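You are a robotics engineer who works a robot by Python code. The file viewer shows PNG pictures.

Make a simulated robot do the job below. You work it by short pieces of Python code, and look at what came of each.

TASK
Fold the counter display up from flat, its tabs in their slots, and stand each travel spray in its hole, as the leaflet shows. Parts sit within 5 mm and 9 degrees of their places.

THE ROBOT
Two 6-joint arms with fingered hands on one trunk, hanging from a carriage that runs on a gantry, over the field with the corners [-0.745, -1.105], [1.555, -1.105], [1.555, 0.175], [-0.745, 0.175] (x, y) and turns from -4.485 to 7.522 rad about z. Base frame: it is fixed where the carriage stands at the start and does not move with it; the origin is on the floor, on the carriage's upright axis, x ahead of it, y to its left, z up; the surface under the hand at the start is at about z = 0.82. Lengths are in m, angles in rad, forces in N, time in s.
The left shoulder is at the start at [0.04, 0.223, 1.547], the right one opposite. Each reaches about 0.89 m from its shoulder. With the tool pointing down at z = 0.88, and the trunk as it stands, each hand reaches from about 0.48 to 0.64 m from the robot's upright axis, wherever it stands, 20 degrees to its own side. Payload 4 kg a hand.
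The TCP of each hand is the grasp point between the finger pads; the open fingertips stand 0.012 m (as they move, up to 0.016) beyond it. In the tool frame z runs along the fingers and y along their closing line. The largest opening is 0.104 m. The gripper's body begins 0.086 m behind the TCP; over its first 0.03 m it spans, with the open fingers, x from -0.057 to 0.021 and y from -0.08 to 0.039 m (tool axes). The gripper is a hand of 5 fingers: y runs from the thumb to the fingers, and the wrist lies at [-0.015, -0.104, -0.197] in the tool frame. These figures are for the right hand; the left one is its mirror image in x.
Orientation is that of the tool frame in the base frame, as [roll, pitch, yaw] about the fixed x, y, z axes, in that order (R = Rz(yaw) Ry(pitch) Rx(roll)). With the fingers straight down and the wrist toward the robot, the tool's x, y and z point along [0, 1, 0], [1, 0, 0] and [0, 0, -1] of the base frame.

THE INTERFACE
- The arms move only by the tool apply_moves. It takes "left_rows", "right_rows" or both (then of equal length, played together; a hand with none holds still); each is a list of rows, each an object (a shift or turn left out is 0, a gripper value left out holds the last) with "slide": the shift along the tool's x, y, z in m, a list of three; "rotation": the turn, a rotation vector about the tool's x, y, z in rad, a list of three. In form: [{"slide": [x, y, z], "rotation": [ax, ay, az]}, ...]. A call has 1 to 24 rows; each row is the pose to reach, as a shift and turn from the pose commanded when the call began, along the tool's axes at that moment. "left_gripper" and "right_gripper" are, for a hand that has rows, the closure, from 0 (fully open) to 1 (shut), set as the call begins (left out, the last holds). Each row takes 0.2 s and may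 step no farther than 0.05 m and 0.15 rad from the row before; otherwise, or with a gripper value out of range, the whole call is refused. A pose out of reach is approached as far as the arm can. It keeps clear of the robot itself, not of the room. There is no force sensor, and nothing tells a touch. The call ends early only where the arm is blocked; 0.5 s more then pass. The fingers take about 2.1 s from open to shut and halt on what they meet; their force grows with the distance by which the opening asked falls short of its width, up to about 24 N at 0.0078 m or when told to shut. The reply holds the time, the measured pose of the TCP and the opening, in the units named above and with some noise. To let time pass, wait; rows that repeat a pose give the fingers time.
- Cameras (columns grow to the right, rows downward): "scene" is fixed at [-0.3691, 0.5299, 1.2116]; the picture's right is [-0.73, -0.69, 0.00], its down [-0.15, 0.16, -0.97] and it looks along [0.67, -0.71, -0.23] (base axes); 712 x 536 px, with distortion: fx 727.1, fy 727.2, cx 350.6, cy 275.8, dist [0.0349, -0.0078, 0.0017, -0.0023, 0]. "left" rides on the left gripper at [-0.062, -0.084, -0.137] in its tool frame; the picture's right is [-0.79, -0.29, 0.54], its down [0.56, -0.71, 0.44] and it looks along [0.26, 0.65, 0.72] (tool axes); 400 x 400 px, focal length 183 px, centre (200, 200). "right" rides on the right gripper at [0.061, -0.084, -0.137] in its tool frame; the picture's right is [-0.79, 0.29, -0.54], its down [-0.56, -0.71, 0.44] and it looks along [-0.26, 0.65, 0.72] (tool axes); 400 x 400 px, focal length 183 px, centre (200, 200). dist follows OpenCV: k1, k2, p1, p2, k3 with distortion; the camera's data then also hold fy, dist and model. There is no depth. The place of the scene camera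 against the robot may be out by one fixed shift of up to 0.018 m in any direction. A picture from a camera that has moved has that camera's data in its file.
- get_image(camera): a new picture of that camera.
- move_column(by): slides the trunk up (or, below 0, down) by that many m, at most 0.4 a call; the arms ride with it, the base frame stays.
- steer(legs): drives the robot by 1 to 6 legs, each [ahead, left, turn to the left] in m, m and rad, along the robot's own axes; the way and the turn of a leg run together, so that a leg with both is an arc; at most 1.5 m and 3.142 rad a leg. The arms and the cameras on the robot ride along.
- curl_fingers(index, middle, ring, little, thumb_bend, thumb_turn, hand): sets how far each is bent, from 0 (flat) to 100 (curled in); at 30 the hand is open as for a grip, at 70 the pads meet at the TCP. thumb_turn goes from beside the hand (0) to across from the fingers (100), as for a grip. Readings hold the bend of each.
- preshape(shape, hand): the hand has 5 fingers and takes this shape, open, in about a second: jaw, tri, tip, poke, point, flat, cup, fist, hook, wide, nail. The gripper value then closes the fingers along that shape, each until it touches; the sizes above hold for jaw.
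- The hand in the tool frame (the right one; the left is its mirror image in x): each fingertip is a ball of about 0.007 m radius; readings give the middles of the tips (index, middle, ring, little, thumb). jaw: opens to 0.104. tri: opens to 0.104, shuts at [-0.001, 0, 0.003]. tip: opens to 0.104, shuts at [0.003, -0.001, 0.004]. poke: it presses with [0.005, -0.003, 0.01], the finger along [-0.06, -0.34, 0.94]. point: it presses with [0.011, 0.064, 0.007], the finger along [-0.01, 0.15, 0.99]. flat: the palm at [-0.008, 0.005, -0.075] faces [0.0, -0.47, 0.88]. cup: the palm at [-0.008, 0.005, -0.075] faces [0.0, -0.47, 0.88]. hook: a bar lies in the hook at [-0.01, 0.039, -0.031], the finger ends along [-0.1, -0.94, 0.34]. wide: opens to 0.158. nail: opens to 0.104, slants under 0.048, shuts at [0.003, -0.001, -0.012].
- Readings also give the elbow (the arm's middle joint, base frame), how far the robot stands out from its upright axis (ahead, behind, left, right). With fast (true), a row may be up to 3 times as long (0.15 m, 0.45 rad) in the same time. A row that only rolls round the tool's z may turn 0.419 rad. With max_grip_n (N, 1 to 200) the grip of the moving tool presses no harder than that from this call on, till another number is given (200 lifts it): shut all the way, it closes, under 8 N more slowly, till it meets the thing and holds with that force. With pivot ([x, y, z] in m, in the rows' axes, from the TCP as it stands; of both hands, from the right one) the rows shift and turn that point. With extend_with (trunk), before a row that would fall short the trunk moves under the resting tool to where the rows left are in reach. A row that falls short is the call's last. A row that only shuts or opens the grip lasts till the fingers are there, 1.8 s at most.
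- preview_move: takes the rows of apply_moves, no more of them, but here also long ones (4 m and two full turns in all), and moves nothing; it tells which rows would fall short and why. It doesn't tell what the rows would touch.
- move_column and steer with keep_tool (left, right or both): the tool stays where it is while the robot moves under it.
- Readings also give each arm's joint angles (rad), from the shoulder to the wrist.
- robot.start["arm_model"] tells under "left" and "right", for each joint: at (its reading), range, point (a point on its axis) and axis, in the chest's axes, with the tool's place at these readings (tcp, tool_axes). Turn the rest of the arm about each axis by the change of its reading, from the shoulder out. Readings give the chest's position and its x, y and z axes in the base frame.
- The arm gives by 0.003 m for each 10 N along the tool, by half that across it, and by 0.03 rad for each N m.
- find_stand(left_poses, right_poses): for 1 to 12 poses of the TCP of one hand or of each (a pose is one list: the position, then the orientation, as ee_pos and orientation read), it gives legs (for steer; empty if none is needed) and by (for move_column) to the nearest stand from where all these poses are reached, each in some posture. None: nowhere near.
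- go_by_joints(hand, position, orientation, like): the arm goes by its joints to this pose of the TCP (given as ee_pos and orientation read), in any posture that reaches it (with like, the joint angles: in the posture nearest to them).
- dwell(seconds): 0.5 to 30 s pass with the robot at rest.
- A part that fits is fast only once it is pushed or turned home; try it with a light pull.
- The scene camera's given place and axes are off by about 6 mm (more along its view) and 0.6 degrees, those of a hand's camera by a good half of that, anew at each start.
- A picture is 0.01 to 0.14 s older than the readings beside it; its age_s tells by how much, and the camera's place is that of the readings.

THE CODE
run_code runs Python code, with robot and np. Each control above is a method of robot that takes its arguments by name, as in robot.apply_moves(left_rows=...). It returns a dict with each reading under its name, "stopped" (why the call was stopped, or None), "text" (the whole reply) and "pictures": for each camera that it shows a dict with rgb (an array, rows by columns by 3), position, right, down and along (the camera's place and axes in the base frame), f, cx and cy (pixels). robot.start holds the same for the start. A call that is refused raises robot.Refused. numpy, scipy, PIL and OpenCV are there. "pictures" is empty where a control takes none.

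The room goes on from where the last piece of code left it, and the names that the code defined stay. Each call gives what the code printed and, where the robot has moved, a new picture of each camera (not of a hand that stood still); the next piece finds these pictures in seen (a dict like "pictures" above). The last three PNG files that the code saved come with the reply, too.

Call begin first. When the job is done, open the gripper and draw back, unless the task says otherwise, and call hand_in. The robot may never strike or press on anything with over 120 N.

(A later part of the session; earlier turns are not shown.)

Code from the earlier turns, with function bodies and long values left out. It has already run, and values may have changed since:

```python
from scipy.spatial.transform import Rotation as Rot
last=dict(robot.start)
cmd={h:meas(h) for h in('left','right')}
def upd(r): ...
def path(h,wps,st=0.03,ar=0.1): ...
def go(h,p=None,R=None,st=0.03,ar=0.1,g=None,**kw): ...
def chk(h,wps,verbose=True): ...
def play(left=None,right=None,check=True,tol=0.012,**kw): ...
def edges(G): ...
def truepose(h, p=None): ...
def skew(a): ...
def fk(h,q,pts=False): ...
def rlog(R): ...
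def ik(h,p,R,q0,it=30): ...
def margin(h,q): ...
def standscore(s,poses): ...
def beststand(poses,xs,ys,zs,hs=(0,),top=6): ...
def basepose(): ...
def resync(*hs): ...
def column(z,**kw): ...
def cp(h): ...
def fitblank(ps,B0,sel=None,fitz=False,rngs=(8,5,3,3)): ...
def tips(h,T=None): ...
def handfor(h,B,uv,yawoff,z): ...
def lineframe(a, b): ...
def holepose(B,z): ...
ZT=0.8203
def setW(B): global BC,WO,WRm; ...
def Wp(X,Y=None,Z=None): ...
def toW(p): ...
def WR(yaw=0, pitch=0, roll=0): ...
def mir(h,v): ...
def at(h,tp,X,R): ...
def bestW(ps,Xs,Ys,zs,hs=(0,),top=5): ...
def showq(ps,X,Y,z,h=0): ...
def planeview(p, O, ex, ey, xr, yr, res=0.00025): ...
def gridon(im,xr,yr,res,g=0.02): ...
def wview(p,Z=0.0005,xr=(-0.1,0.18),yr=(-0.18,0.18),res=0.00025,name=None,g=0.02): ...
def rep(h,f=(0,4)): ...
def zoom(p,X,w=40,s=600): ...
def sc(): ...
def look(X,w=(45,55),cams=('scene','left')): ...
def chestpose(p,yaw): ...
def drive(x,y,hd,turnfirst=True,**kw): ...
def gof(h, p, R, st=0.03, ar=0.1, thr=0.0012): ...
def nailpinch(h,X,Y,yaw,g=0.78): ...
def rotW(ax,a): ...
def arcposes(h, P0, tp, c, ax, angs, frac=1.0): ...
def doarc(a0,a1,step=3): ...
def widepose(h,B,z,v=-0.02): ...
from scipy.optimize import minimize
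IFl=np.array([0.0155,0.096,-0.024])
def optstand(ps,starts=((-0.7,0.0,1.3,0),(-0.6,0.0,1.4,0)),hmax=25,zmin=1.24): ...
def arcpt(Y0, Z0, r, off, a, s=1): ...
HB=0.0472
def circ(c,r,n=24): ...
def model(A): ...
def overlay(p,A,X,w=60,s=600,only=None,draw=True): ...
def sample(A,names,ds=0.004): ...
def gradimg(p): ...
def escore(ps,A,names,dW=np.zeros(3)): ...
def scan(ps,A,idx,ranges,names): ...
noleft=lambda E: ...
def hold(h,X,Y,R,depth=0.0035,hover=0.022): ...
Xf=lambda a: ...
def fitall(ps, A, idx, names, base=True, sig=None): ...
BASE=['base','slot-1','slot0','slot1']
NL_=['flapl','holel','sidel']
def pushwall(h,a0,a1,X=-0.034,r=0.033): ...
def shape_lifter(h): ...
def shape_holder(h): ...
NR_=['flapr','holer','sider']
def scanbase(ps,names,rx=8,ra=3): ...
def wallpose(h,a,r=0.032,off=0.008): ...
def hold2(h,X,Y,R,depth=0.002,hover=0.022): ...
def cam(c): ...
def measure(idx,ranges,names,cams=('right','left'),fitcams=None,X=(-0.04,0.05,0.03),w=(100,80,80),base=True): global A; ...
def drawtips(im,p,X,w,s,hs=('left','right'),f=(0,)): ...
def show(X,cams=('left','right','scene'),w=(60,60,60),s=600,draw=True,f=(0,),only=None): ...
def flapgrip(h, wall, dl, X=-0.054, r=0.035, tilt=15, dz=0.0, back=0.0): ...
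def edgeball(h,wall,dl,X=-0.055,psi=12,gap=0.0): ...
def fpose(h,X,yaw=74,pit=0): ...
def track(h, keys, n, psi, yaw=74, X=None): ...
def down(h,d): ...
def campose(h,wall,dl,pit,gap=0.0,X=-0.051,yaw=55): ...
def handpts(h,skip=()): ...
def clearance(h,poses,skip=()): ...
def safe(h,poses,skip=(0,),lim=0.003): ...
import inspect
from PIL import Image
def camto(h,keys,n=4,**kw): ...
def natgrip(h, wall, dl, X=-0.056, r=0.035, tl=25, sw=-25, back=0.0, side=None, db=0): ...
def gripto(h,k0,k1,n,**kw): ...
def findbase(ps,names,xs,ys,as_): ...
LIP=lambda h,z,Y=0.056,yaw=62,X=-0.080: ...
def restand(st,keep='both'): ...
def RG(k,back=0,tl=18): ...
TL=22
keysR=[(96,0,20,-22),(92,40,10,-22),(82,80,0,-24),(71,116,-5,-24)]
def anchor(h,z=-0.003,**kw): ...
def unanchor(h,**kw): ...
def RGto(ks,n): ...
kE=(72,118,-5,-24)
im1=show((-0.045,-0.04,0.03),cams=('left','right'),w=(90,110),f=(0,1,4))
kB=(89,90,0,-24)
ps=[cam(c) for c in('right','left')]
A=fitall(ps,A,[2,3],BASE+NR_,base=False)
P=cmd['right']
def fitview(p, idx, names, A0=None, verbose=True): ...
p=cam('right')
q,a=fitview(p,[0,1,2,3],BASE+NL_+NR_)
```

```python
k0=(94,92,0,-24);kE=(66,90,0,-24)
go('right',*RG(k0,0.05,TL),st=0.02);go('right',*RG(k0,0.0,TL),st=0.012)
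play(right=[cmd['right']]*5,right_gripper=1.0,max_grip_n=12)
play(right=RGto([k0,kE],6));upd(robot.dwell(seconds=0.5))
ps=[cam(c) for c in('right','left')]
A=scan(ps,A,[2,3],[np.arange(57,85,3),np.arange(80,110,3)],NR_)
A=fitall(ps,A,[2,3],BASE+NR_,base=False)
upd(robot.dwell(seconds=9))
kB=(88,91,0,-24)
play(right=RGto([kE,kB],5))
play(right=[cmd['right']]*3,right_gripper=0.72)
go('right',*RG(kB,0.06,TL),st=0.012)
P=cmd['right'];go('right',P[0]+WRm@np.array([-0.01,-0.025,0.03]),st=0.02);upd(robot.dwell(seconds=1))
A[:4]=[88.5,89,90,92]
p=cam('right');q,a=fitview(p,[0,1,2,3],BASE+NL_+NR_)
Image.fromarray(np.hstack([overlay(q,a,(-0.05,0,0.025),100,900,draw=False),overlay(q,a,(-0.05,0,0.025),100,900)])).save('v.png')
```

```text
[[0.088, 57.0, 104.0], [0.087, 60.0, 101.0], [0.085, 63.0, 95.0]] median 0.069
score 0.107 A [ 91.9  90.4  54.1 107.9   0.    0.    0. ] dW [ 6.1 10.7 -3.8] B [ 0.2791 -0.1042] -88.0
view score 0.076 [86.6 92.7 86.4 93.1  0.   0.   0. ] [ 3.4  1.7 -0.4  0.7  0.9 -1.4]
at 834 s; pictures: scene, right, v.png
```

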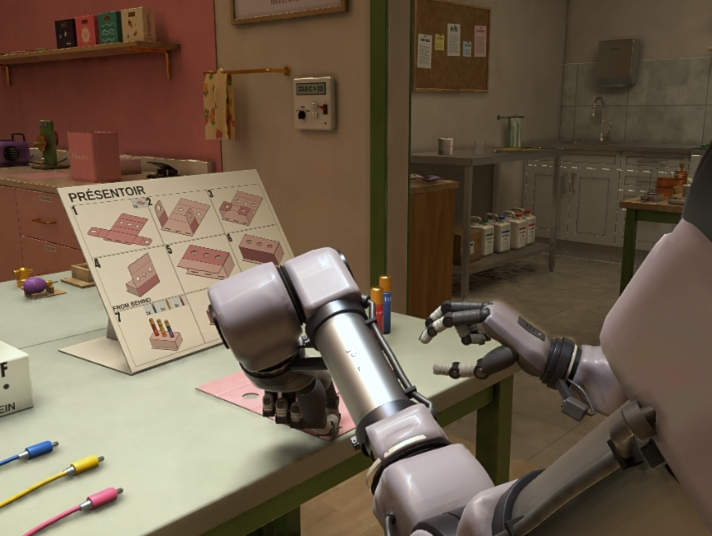

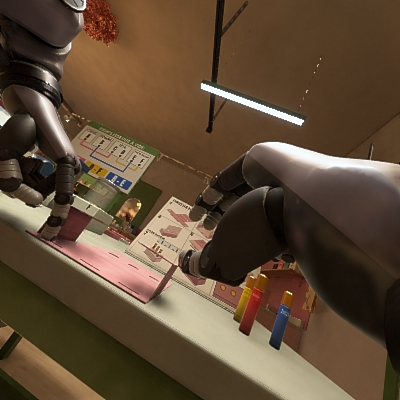

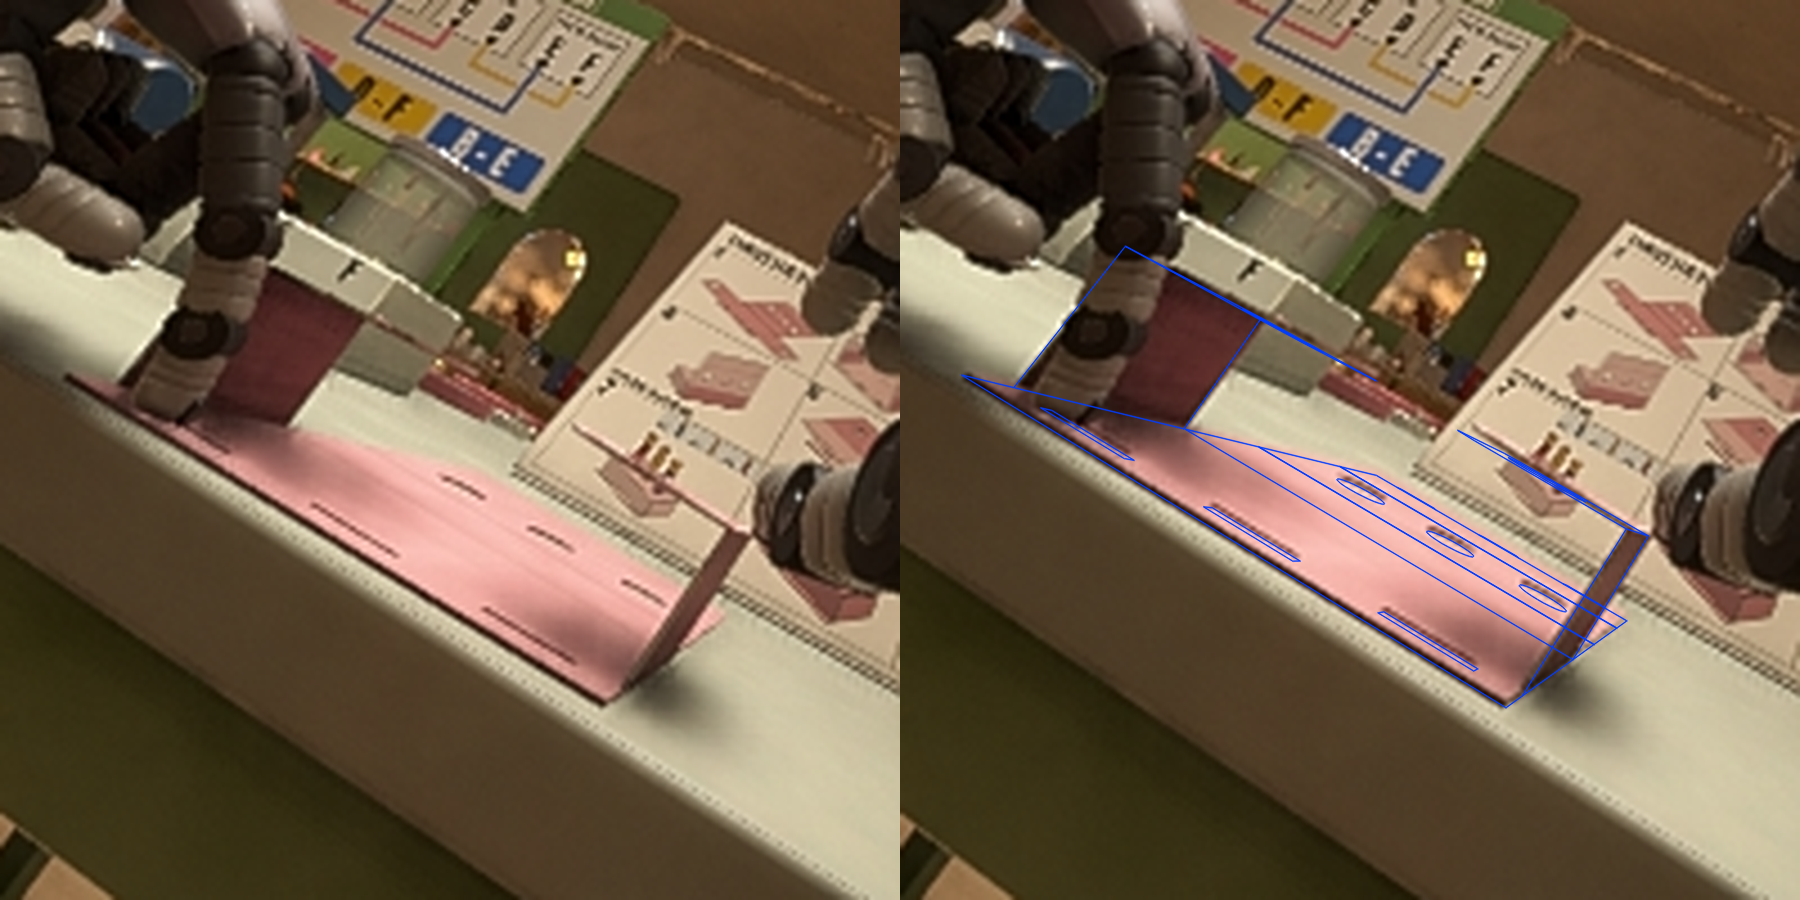

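```python
k0=(85,92,0,-24);kE=(114,80,-5,-24)
print(clearance('right',RGto([k0,kE],4),(4,)));chk('right',[RG(k0,0.05,TL),RG(k0,0,TL)]+RGto([k0,kE],4))
go('right',*RG(k0,0.05,TL),st=0.02);go('right',*RG(k0,0.0,TL),st=0.012)
play(right=[cmd['right']]*5,right_gripper=1.0,max_grip_n=12)
play(right=RGto([k0,kE],6));upd(robot.dwell(seconds=0.5));rep('right',(0,1,4))
im1=show((-0.045,-0.04,0.03),cams=('left','right'),w=(90,110),f=(0,1,4),draw=False)
upd(robot.dwell(seconds=9))
kB=(89,91,0,-24)
play(right=RGto([kE,kB],5))
play(right=[cmd['right']]*3,right_gripper=0.72)
go('right',*RG(kB,0.06,TL),st=0.012)
P=cmd['right'];go('right',P[0]+WRm@np.array([-0.01,-0.025,0.045]),st=0.02);upd(robot.dwell(seconds=1))
A[:4]=[88,90,90,91]
p=cam('right');q,a=fitview(p,[0,1,2,3],BASE+NL_+NR_)
Image.fromarray(np.hstack([overlay(q,a,(-0.05,0,0.025),100,900,draw=False),overlay(q,a,(-0.05,0,0.025),100,900)])).save('v.png')
```

```text
(0.0095, 'thumbmcp', 3)
right ok min margin 0.14 [ 0.63 -0.14  0.    1.01  1.66 -0.77 -1.81]
right off by [0.0019 0.0034 0.0013] 0.006
right off by [0.0018 0.0036 0.0011] 0.006
right err [1.  0.2 2.5] rot [-1.  1. -4.] tipsW [[-55.9, -16.6, 35.9], [-48.5, -30.3, 39.2], [-58.7, -26.4, 26.2]] [71.0, 71.0, 100.0, 100.0, 69.0, 100.0] 0.0005
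view score 0.082 [91.2 87.9 84.9 95.1  0.   0.   0. ] [ 1.6  1.  -1.1  0.3 -0.3 -1.1]
at 857 s; pictures: scene, right, v.png
```

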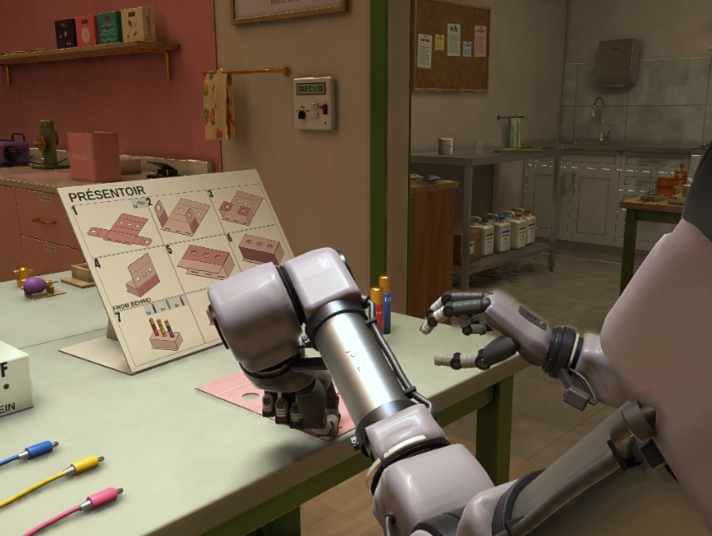

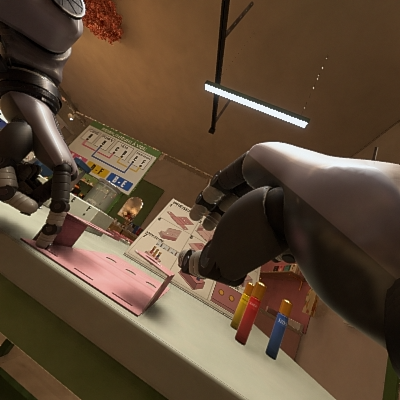

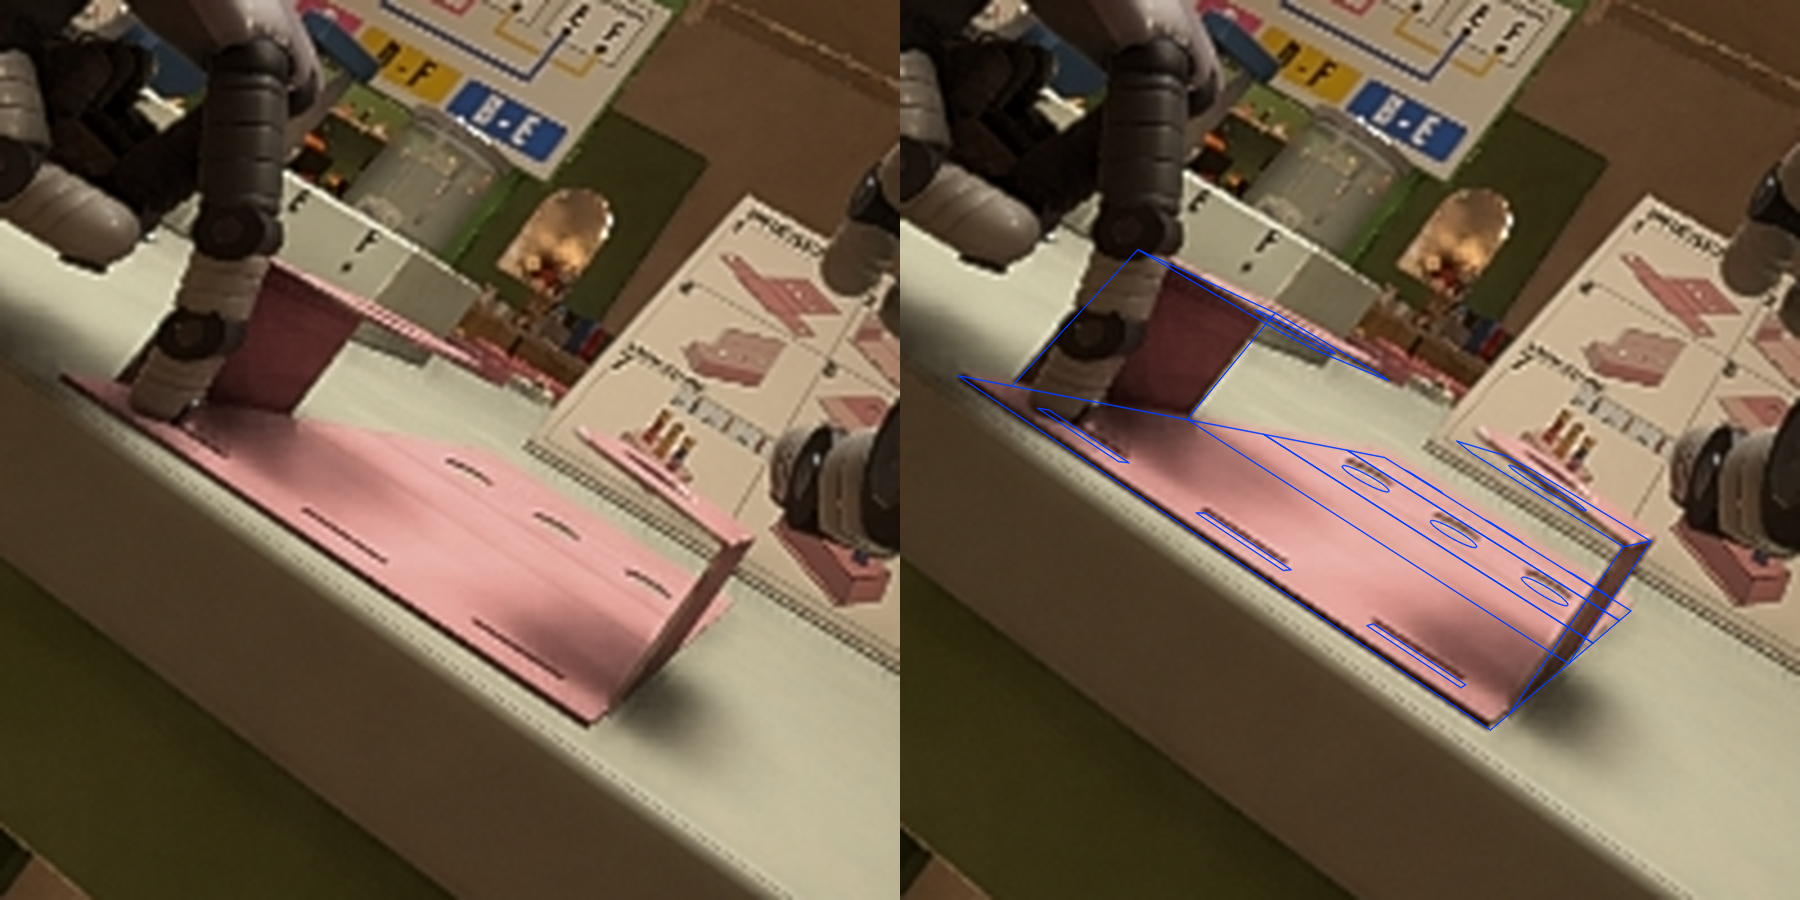

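```python
k0=(85,90,0,-24);kE=(121,82,-10,-24)
print(clearance('right',RGto([k0,kE],4),(4,)));chk('right',[RG(k0,0.05,TL),RG(k0,0,TL)]+RGto([k0,kE],4))
go('right',*RG(k0,0.05,TL),st=0.02);gof('right',*RG(k0,0.0,TL),st=0.012)
play(right=[cmd['right']]*5,right_gripper=1.0,max_grip_n=12)
play(right=RGto([k0,kE],6));upd(robot.dwell(seconds=0.5));rep('right',(0,1,4))
A[:4]=[87,90,121,82]
im1=show((-0.045,-0.04,0.03),cams=('left','right'),w=(90,110),f=(0,1,4),s=900)
upd(robot.dwell(seconds=10))
kB=(89,91,0,-24)
play(right=RGto([kE,kB],5))
play(right=[cmd['right']]*3,right_gripper=0.72)
go('right',*RG(kB,0.06,TL),st=0.012)
P=cmd['right'];go('right',P[0]+WRm@np.array([-0.01,-0.025,0.045]),st=0.02);upd(robot.dwell(seconds=1))
A[:4]=[87,91,89,91]
p=cam('right');q,a=fitview(p,[],BASE)
Image.fromarray(np.vstack([im1,np.hstack([overlay(q,a,(-0.05,0,0.025),100,900,draw=False),overlay(q,a,(-0.05,0,0.025),100,900)])])).save('v.png')
```

```text
(0.0093, 'thumbmcp', 3)
right ok min margin 0.13 [ 0.63 -0.15  0.    1.02  1.61 -0.77 -1.84]
right err [-0.7 -0.  -0.1] rot [-4. -5. -7.] tipsW [[-58.4, -13.2, 24.4], [-50.4, -27.5, 29.2], [-59.6, -24.3, 15.7]] [71.0, 70.0, 100.0, 100.0, 69.0, 100.0] 0.0003
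view score 0.091 [87. 91. 89. 91.  0.  0.  0.] [ 0.4  0.6  0.8  0.2  1.1 -0.6]
at 885 s; pictures: scene, left, v.png
```

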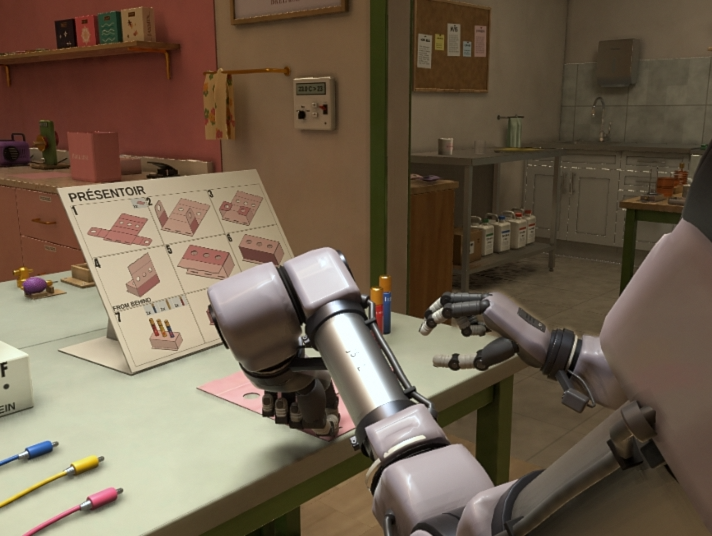

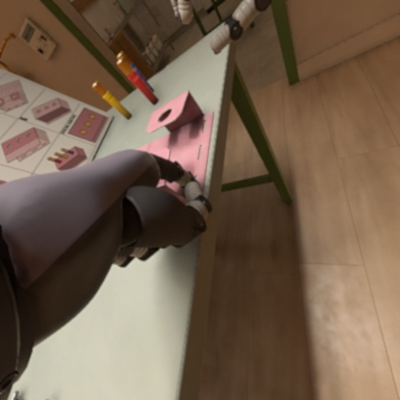

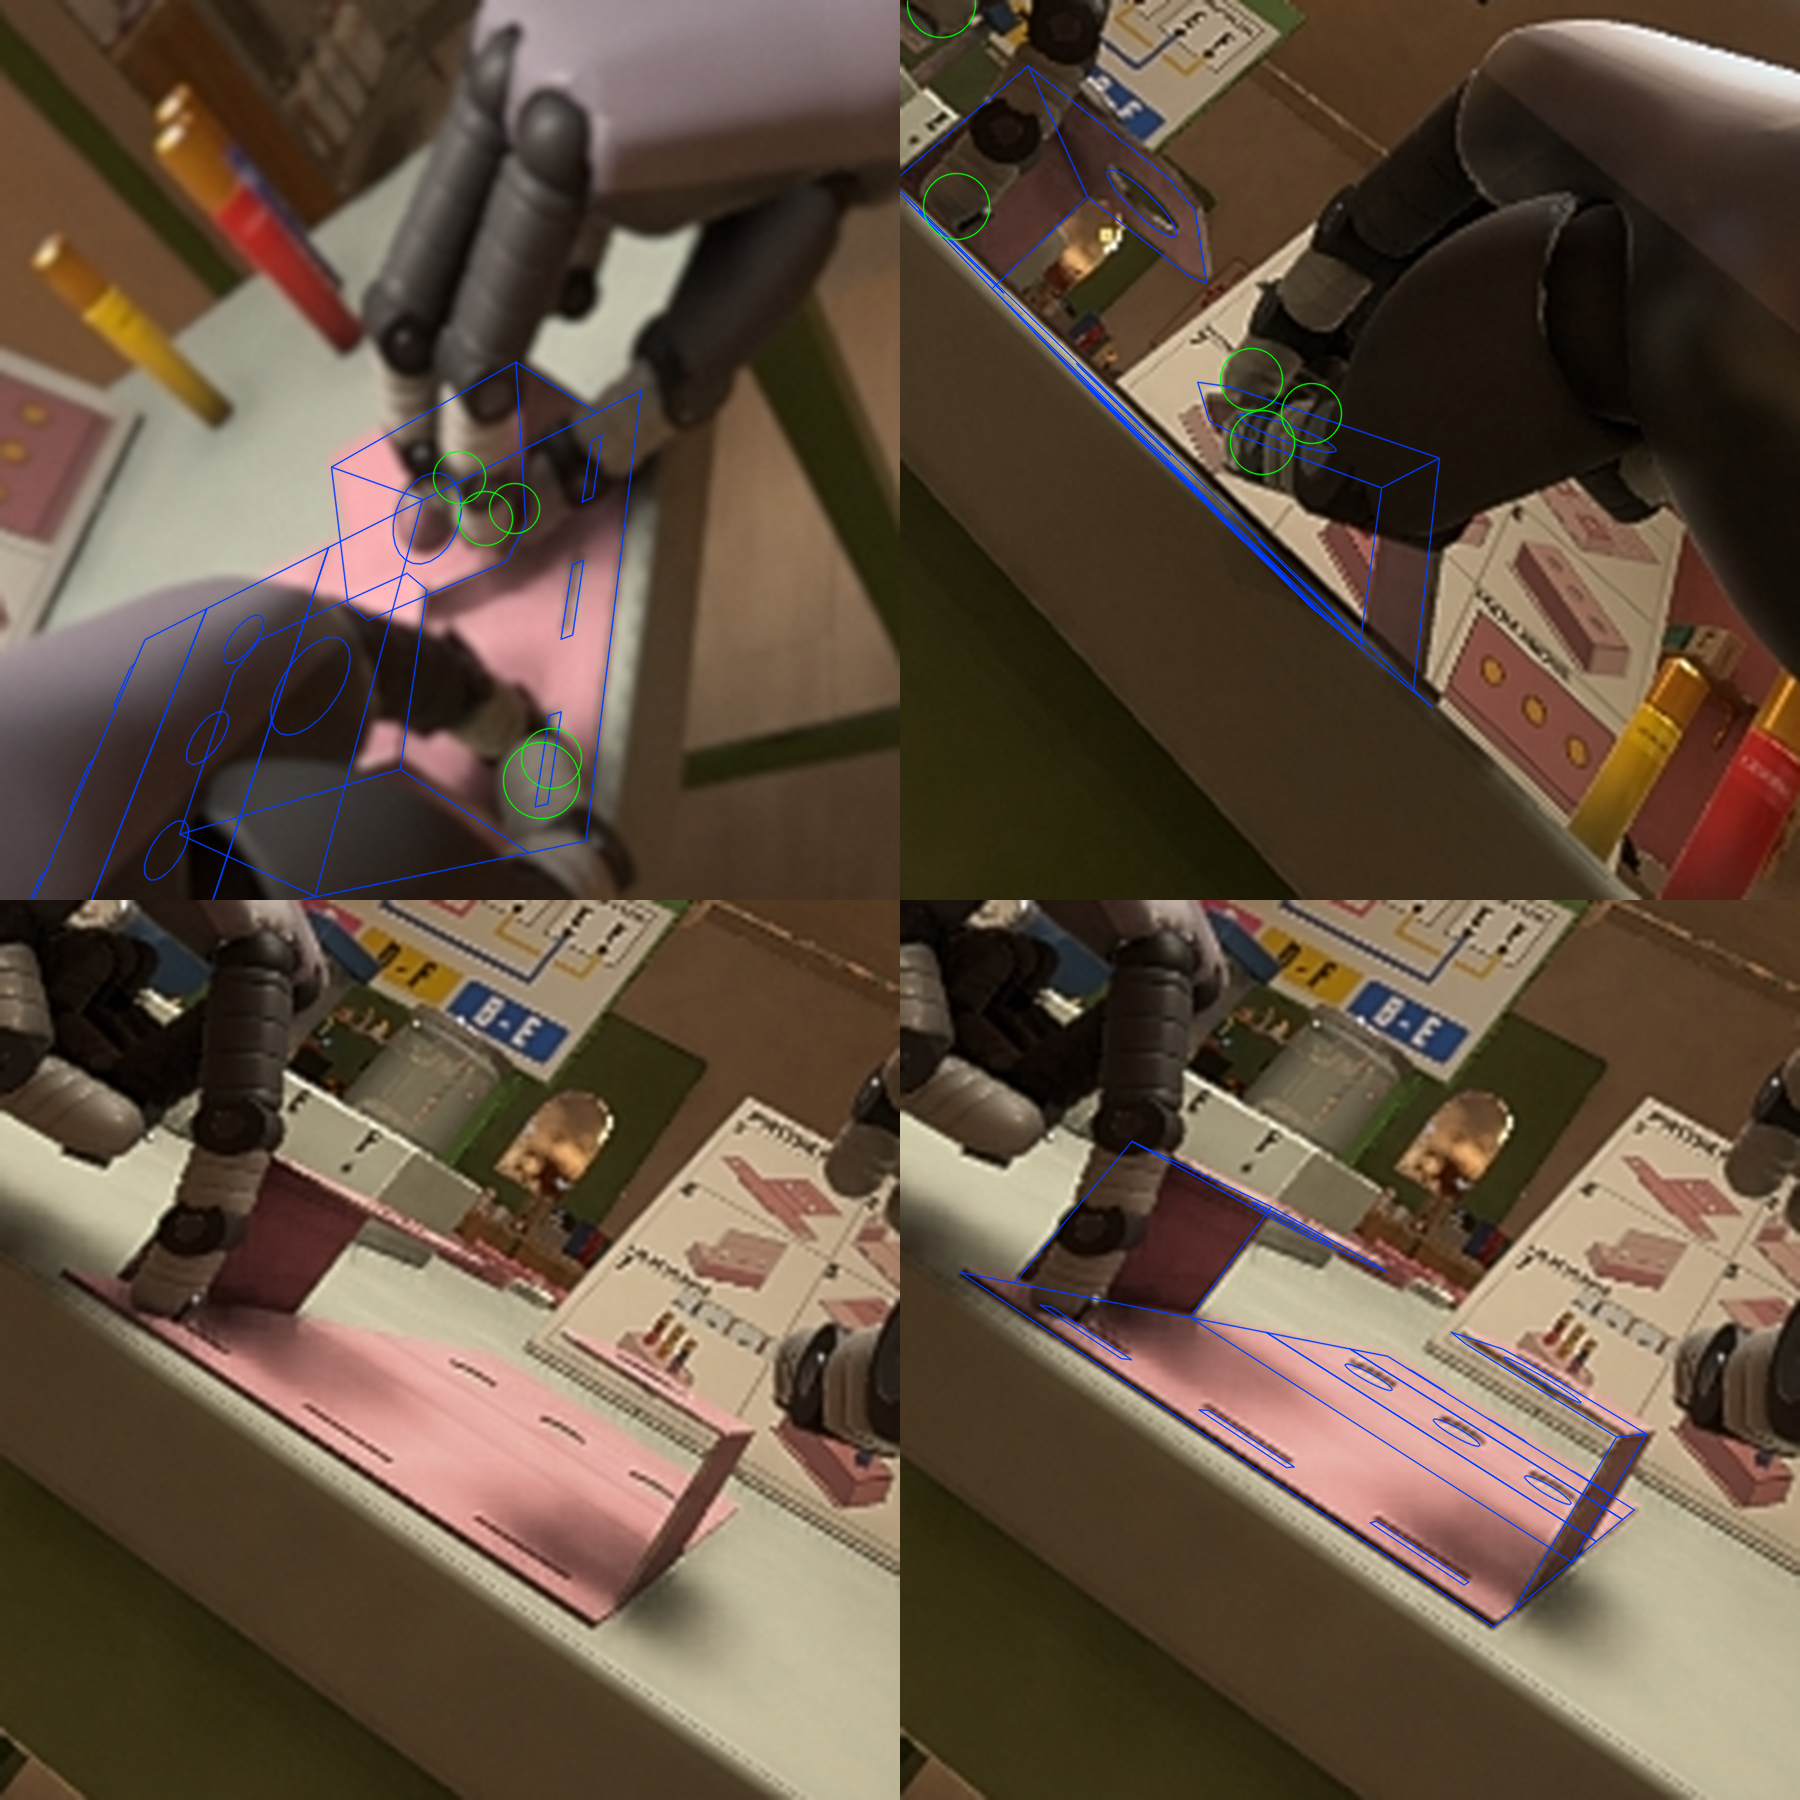

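```python
A[:4]=[87,91,88,91]
def RA(X,z,Y=0.0,yaw=20,pit=12): return fpose('right',[X,Y,z],yaw,pit)
def backpt(a,r,off,Y):  # point on the outer side of the back wall/long straight panel
    a=np.radians(a);return [r*np.cos(a)+off*np.sin(a),Y,0.001+r*np.sin(a)-off*np.cos(a)]
def toppt(b,r,off,Y,a=90):
    a=np.radians(a);b=np.radians(b);return [HB*np.cos(a)+r*np.cos(b)+off*np.sin(b),Y,0.001+HB*np.sin(a)+r*np.sin(b)-off*np.cos(b)]
for yw,ryaw in((70,20),(80,20),(80,28)):
    psl=[at('left',IFl,[0.06,0.10,0.009],WR(-yw,-5)),at('left',IFl,[0.06,0.055,0.009],WR(-yw,-5)),at('left',IFl,backpt(45,0.04,0.009,0.055),WR(-yw,5)),at('left',IFl,backpt(90,0.035,0.009,0.055),WR(-yw,8)),
         fpose('left',toppt(90,0.055,0.008,0.055),yw,10),fpose('left',toppt(170,0.055,0.008,0.055),yw,10)]
    psr=[RA(-0.05,0.0,yaw=ryaw),RA(-0.11,0.005,yaw=ryaw)]
    st=optstand({'left':psl,'right':psr},starts=((-0.66,0.2,1.25,-22),(-0.6,0.1,1.35,-15)),hmax=40,zmin=1.17)
```

```text
margin 0.00 W [-0.657  0.296  1.248 -0.233] stand [ -0.388   0.169   1.248 -21.341]
margin 0.02 W [-0.635  0.296  1.174 -0.22 ] stand [ -0.366   0.17    1.174 -19.964]
margin 0.09 W [-0.652  0.297  1.172 -0.237] stand [ -0.383   0.17    1.172 -21.734]
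at 885 s; pictures: none, as the robot has not moved
```

```python
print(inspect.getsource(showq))
showq(st,{'left':psl,'right':psr})
for yw,ryaw,pit in((60,28,12),(70,32,12),(80,32,20),(70,28,20)):
    psl=[at('left',IFl,[0.06,0.10,0.009],WR(-yw,-5)),at('left',IFl,[0.06,0.055,0.009],WR(-yw,-5)),at('left',IFl,backpt(45,0.04,0.009,0.055),WR(-yw,10)),at('left',IFl,backpt(90,0.035,0.009,0.055),WR(-yw,15)),
         fpose('left',toppt(90,0.055,0.008,0.055),yw,15),fpose('left',toppt(170,0.055,0.008,0.055),yw,15)]
    psr=[RA(-0.05,0.0,yaw=ryaw,pit=pit),RA(-0.11,0.005,yaw=ryaw,pit=pit)]
    st=optstand({'left':psl,'right':psr},starts=((-0.66,0.28,1.2,-22),(-0.6,0.15,1.35,-15)),hmax=40,zmin=1.15)
```

```text
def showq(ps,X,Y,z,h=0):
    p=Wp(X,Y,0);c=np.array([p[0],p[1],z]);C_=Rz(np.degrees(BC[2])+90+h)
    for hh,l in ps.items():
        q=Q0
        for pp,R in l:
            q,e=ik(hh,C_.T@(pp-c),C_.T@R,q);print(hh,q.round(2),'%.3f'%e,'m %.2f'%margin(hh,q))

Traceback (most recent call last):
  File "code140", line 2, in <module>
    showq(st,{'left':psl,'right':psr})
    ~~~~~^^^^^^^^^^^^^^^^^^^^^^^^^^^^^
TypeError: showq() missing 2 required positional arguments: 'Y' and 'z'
at 885 s; pictures: none, as the robot has not moved
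```

```python
def sq(ps,st):
    w=toW(np.array([st[0],st[1],ZT]));showq(ps,w[0],w[1],st[2],st[3]-np.degrees(BC[2])-90)
sq({'left':psl,'right':psr},st)
for yw,ryaw,pit in((60,28,12),(70,32,12),(80,32,20),(70,28,20)):
    psl=[at('left',IFl,[0.06,0.10,0.009],WR(-yw,-5)),at('left',IFl,[0.06,0.055,0.009],WR(-yw,-5)),at('left',IFl,backpt(45,0.04,0.009,0.055),WR(-yw,10)),at('left',IFl,backpt(90,0.035,0.009,0.055),WR(-yw,15)),
         fpose('left',toppt(90,0.055,0.008,0.055),yw,15),fpose('left',toppt(170,0.055,0.008,0.055),yw,15)]
    psr=[RA(-0.05,0.0,yaw=ryaw,pit=pit),RA(-0.11,0.005,yaw=ryaw,pit=pit)]
    st=optstand({'left':psl,'right':psr},starts=((-0.66,0.28,1.2,-22),(-0.6,0.15,1.35,-15)),hmax=40,zmin=1.15)
sq({'left':psl,'right':psr},st)
```

```text
left [ 0.97 -0.    0.    0.85  0.45 -1.49 -0.94] 0.000 m 0.24
left [ 1.07 -0.07  0.    0.64  0.41 -1.37 -0.94] 0.000 m 0.11
left [ 0.84 -0.05  0.    1.04  0.55 -1.43 -0.9 ] 0.000 m 0.25
left [ 0.74 -0.06  0.    1.24  0.58 -1.48 -0.86] 0.000 m 0.24
left [ 0.86 -0.11  0.    1.31  0.55 -1.6  -0.74] 0.000 m 0.19
left [ 0.65 -0.19  0.    1.55  0.46 -1.65 -0.73] 0.000 m 0.10
right [ 0.6  -0.16  0.    1.41  0.48 -1.41 -0.78] 0.000 m 0.12
right [ 0.44 -0.13  0.    1.69  0.51 -1.53 -0.74] 0.000 m 0.09
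margin 0.09 W [-0.718  0.296  1.173 -0.254] stand [ -0.448   0.167   1.173 -23.44 ]
margin 0.10 W [-0.683  0.264  1.152 -0.212] stand [ -0.413   0.136   1.152 -19.164]
margin 0.12 W [-0.649  0.296  1.191 -0.245] stand [ -0.38    0.169   1.191 -22.502]
margin 0.12 W [-0.69   0.298  1.153 -0.25 ] stand [ -0.421   0.17    1.153 -22.977]
left [ 0.98  0.01  0.    0.86  0.4  -1.44 -0.77] 0.000 m 0.25
left [ 1.08 -0.05  0.    0.66  0.35 -1.33 -0.76] 0.000 m 0.12
left [ 0.8  -0.02  0.    1.12  0.55 -1.31 -0.75] 0.000 m 0.28
left [ 0.68 -0.02  0.    1.31  0.59 -1.31 -0.73] 0.000 m 0.27
left [ 0.83 -0.07  0.    1.35  0.52 -1.46 -0.61] 0.000 m 0.23
left [ 0.63 -0.16  0.    1.59  0.44 -1.5  -0.6 ] 0.000 m 0.13
right [ 0.68 -0.16  0.    1.25  0.61 -1.25 -0.86] 0.000 m 0.14
right [ 0.51 -0.13  0.    1.56  0.62 -1.38 -0.79] 0.000 m 0.12
at 885 s; pictures: none, as the robot has not moved
```

```python
unanchor('left')
go('left',*fpose('left',[-0.11,0.12,0.09],65,0))
go('right',cmd['right'][0]+WRm@np.array([-0.04,0,0.01]))
upd(robot.preshape(shape='point',hand='right'))
def RA(X,z,Y=0.0,yaw=24,pit=13): return fpose('right',[X,Y,z],yaw,pit)
P=RA(-0.13,0.06,Y=-0.03)
chk('right',[P]);print(clearance('right',path('right',[P])))
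go('right',*P,max_grip_n=200)
st=(-0.415,0.15,1.18,-22)
restand(st)
shape_lifter('left');resync()
ps=[cam(c) for c in('right','left','scene')]
findbase(ps,BASE+NL_+NR_,np.arange(-6,7,2),np.arange(-4,13,2),np.arange(-3,3.1,1.5))
A=fitall(ps,A,[],BASE+NL_+NR_+['top','front','th0','th1','th-1'])
Image.fromarray(show((0.0,0.0,0.02),w=(130,130,130))).save('v.png')
```

```text
right ok min margin -0.04 [ 0.57 -0.31  0.    1.6   0.28 -1.5  -0.65]
(0.0622, 'tip0', 9)
Traceback (most recent call last):
  File "code142", line 8, in <module>
    go('right',*P,max_grip_n=200)
    ~~^^^^^^^^^^^^^^^^^^^^^^^^^^^
  File "code3", line 50, in go
    return play(**{h:path(h,[(p,R)],st,ar)},**kw)
  File "code9", line 13, in play
    if 'fall short' in t: raise Short(t)
                          ^^^^^^^^^^^^^^
Short: right hand would fall short: row 10 (row 10: the arm would meet the robot's body; short by 0.005 m and 0.087 rad; another posture of the arm reaches the last pose; with extend_with the robot looks for a place from which the rows are in reach)
right fingertips at the last pose, as now bent (base frame): [[0.152, -0.138, 0.88], [0.087, -0.194, 0.916], [0.091, -0.21, 0.917], [0.096, -0.225, 0.923], [0.116, -0.147, 0.899]]
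at 893 s; pictures: scene, right, left
```

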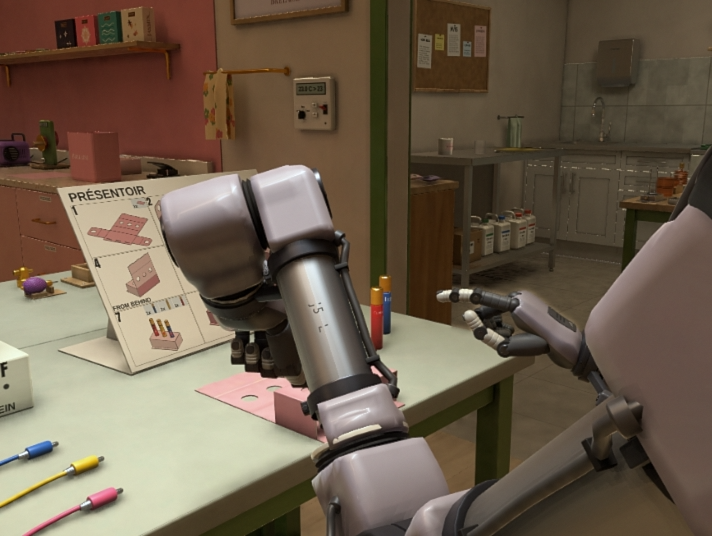

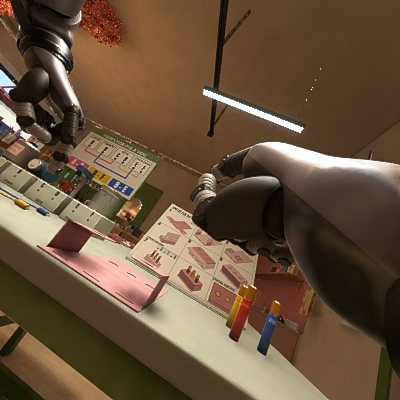

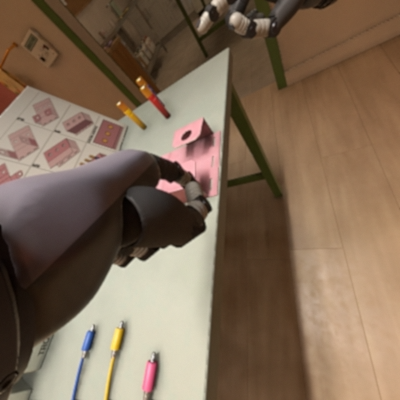

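```python
st=(-0.418,0.15,1.18,-22)
print(toW(tips('right')).round(3))
drive(st[0],st[1],st[3])
P=RA(-0.12,0.06,Y=-0.02)
chk('right',[P]);print(clearance('right',path('right',[P])))
go('right',*P,max_grip_n=200)
shape_lifter('left');resync()
ps=[cam(c) for c in('right','left','scene')]
findbase(ps,BASE+NL_+NR_,np.arange(-6,7,2),np.arange(-4,13,2),np.arange(-3,3.1,1.5))
NLONG=['top','front','th0','th1','th-1']
A=fitall(ps,A,[],BASE+NL_+NR_+NLONG)
Image.fromarray(show((0.0,0.0,0.02),w=(130,130,130))).save('v.png')
```

```text
[[-0.147 -0.069  0.155]
 [-0.207 -0.12   0.107]
 [-0.204 -0.136  0.105]
 [-0.202 -0.153  0.106]
 [-0.183 -0.076  0.136]]
base [-0.4179  0.1513 -0.3806] [-0.4179, 0.1513, 1.1709]
right ok min margin 0.08 [ 0.54 -0.17  0.    1.7   0.43 -1.58 -0.64]
(0.0569, 'tip0', 9)
[0.0, 100.0, 100.0, 100.0, 34.0, 96.0] [-0.0142, 0.0963, -0.025]
[[0.123, -6.0, 6.0, 0.0], [0.122, -6.0, 6.0, -1.5], [0.121, -4.0, 6.0, 0.0]]
score 0.112 A [87. 91. 88. 91.  0.  0.  0.] dW [ 0.6  0.4 -0.5] B [ 0.2735 -0.098 ] -88.5
at 902 s; pictures: scene, right, left, v.png
```

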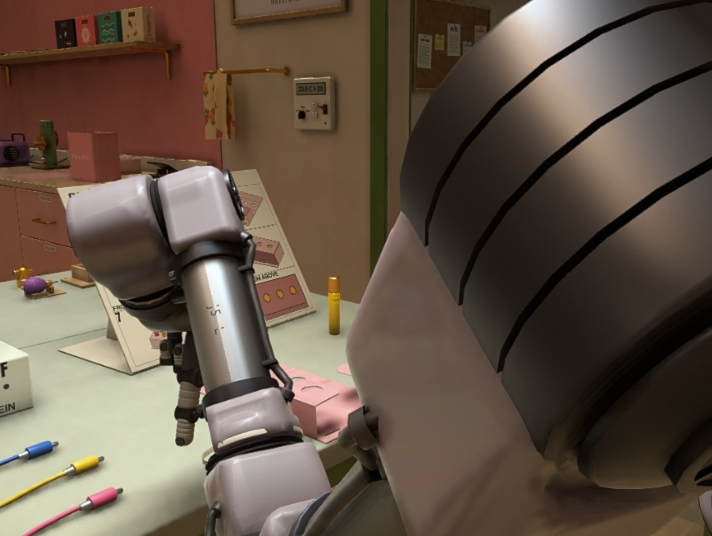

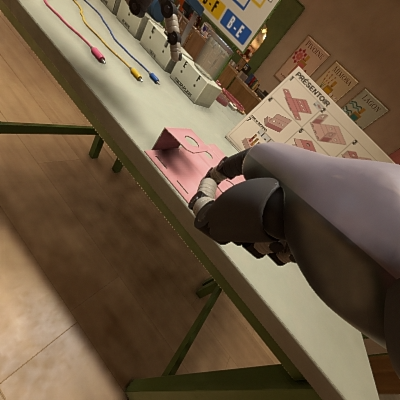

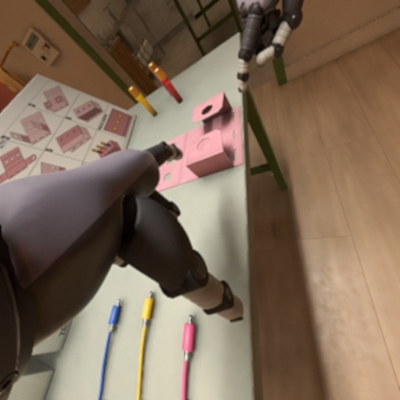

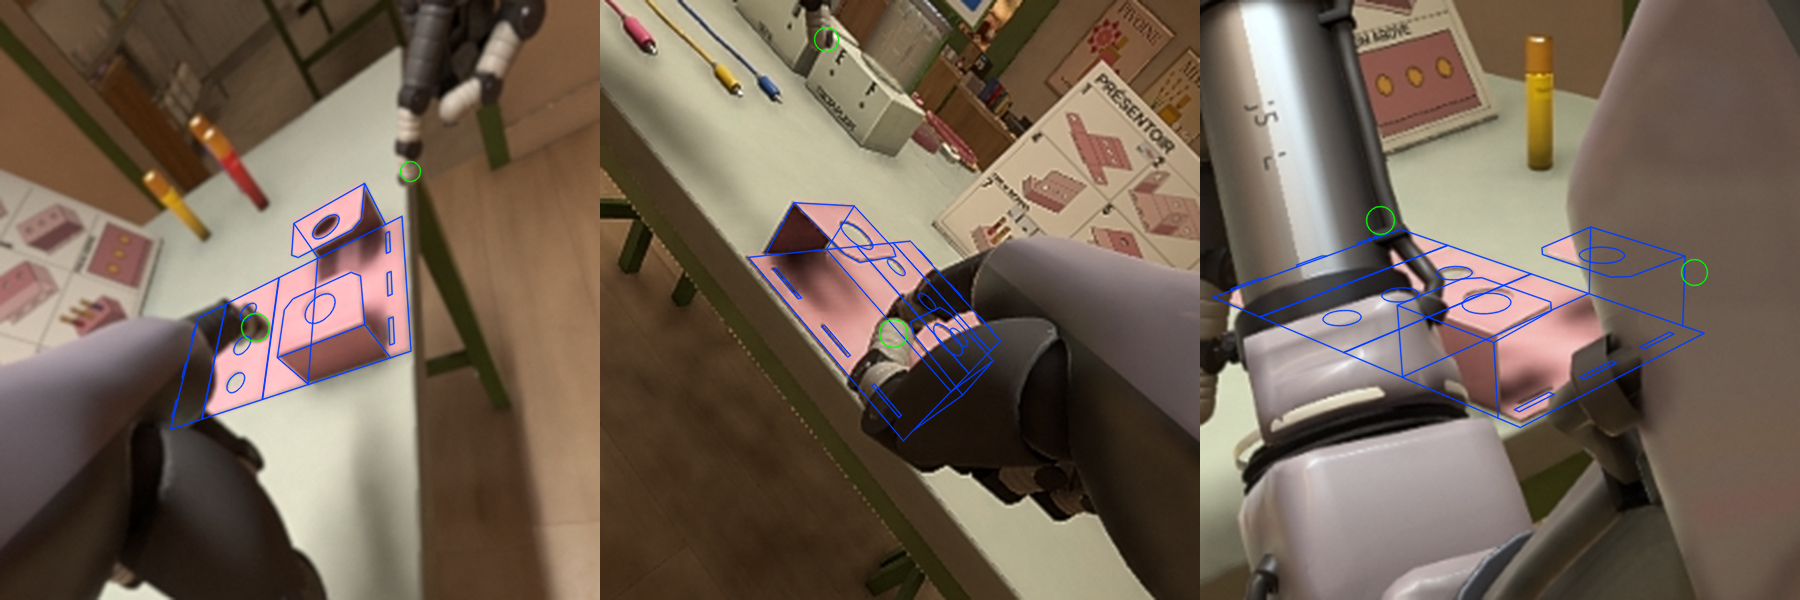

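```python
for i in range(2): upd(robot.curl_fingers(hand='left',thumb_bend=30,thumb_turn=40))
print(last['left_bend'],last['left_fingertips'][4])
gof('right',*RA(-0.085,0.022))
go('right',*RA(-0.05,0.014),st=0.01);rep('right',(0,))
go('right',*RA(-0.05,0.007),st=0.003)
go('right',*RA(-0.05,0.003),st=0.002);rep('right',(0,))
im1=show((-0.03,0.0,0.02),cams=('left','right'),w=(110,110))
go('right',*RA(-0.073,0.003),st=0.004);upd(robot.dwell(seconds=0.5));rep('right',(0,))
ps=[cam(c) for c in('right','left')]
findbase(ps,BASE+NL_+NR_+NLONG,np.arange(-26,1,2),np.arange(-6,7,2),np.arange(-3,3.1,1.5))
A=fitall(ps,A,[],BASE+NL_+NR_+NLONG)
Image.fromarray(np.vstack([im1,show((-0.03,0.0,0.02),cams=('left','right'),w=(110,110))])).save('v.png')
```

```text
[0.0, 100.0, 100.0, 100.0, 30.0, 39.0] [-0.0826, -0.0515, -0.0298]
right err [ 0.6 -0.6  0.7] rot [-3. -1.  3.] tipsW [[-48.5, -2.5, 14.1]] [29.0, 100.0, 100.0, 100.0, 99.0, 87.0] 0.0002
right err [ 0.8 -0.8  2.7] rot [-11.  -1.   4.] tipsW [[-46.9, -0.7, 7.6]] [28.0, 100.0, 100.0, 100.0, 99.0, 87.0] 0.0002
right off by [ 0.0029 -0.0008  0.0031] 0.015
right err [ 1.6 -1.6  3.1] rot [-12.  -2.   3.] tipsW [[-70.3, -2.9, 6.2]] [28.0, 100.0, 100.0, 100.0, 99.0, 87.0] 0.0002
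[[0.086, -22.0, -2.0, 0.0], [0.085, -22.0, 0.0, 0.0], [0.085, -20.0, 0.0, 1.5]]
score 0.088 A [87. 91. 88. 91.  0.  0.  0.] dW [0.8 1.2 0.4] B [ 0.2524 -0.0993] -88.1
at 910 s; pictures: scene, right, left, v.png
```

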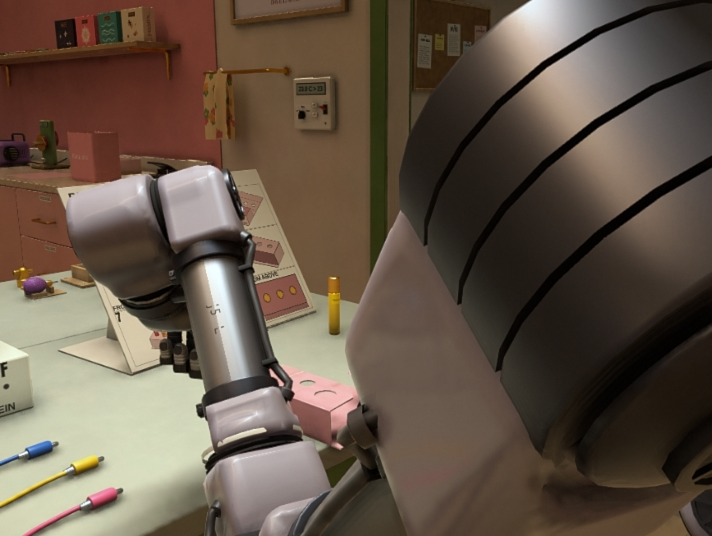

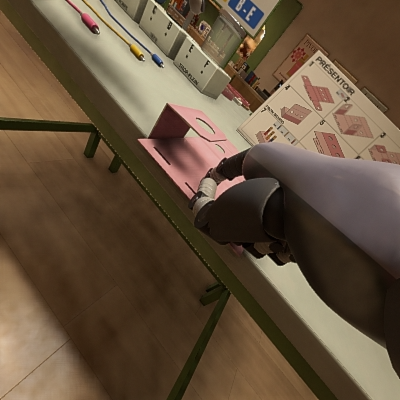

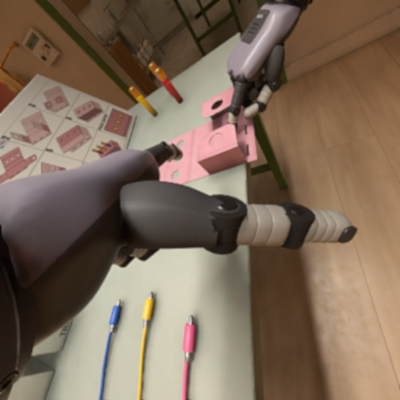

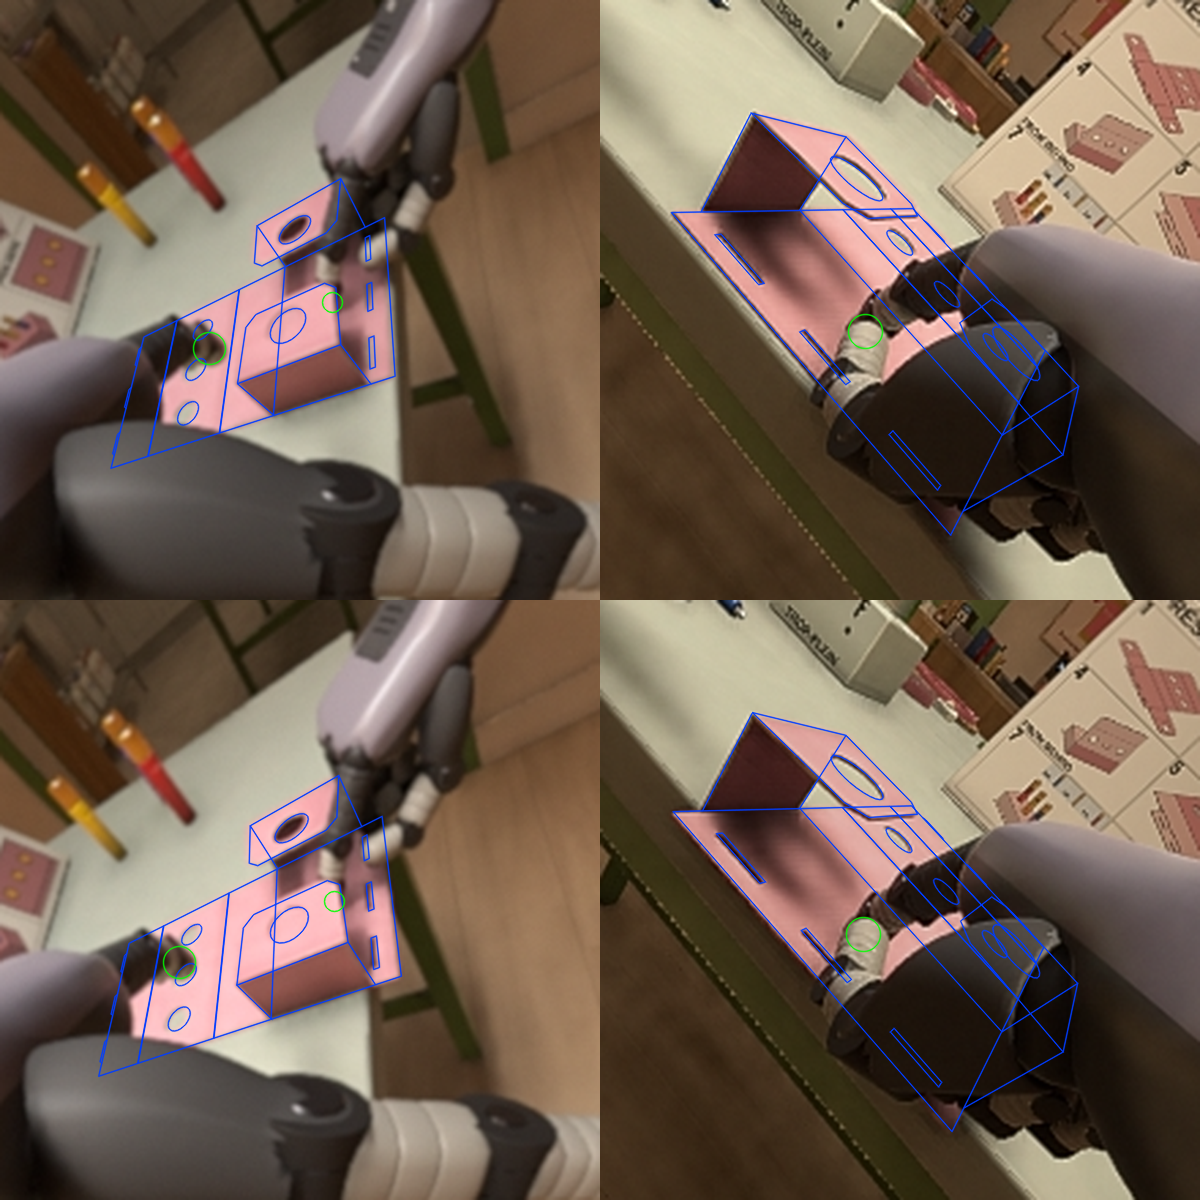

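```python
LL=lambda X,Y,Z,yaw=70,pit=-5: at('left',IFl,[X,Y,Z],WR(-yaw,pit))
go('right',*RA(-0.05,0.007),st=0.002);go('right',*RA(-0.05,0.013),st=0.003)
chk('left',[LL(0.08,0.10,0.05),LL(0.08,0.10,0.011),LL(0.09,0.055,0.011)]);print(clearance('left',[LL(0.08,0.10,0.010)]))
go('left',*LL(0.08,0.10,0.05))
gof('left',*LL(0.08,0.10,0.014),st=0.015);rep('left',(0,4))
ps=[cam(c) for c in('right','left')];A=fitall(ps,A,[],BASE+NL_+NR_+NLONG)
gof('right',*RA(-0.080,0.012),st=0.01);rep('right',(0,))
go('right',*RA(-0.080,0.007),st=0.002);go('right',*RA(-0.080,0.004),st=0.0015);upd(robot.dwell(seconds=0.5));rep('right',(0,))
Image.fromarray(show((0.03,0.03,0.02),cams=('left','right','scene'),w=(130,130,110))).save('v.png')
```

```text
left ok min margin 0.11 [ 1.07 -0.04  0.    0.64  0.38 -1.31 -0.8 ]
(0.0035, 'tip0', 0)
left err [-2.7 -1.4 -1.8] rot [-6.  1.  1.] tipsW [[78.5, 98.7, 13.7], [-35.9, 213.6, 30.4]] [0.0, 100.0, 100.0, 100.0, 30.0, 39.0] 0.147
score 0.079 A [87. 91. 88. 91.  0.  0.  0.] dW [-4.  -2.2  0.8] B [ 0.2485 -0.1017] -87.3
right err [-0.2 -1.9 -1.1] rot [10.  3. -1.] tipsW [[-78.9, -2.4, 9.6]] [29.0, 100.0, 100.0, 100.0, 99.0, 87.0] 0.0003
right err [1.4 0.7 0.9] rot [ 7.  4. -2.] tipsW [[-77.2, 0.2, 3.9]] [29.0, 100.0, 100.0, 100.0, 99.0, 87.0] 0.0003
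at 920 s; pictures: scene, right, left, v.png
```

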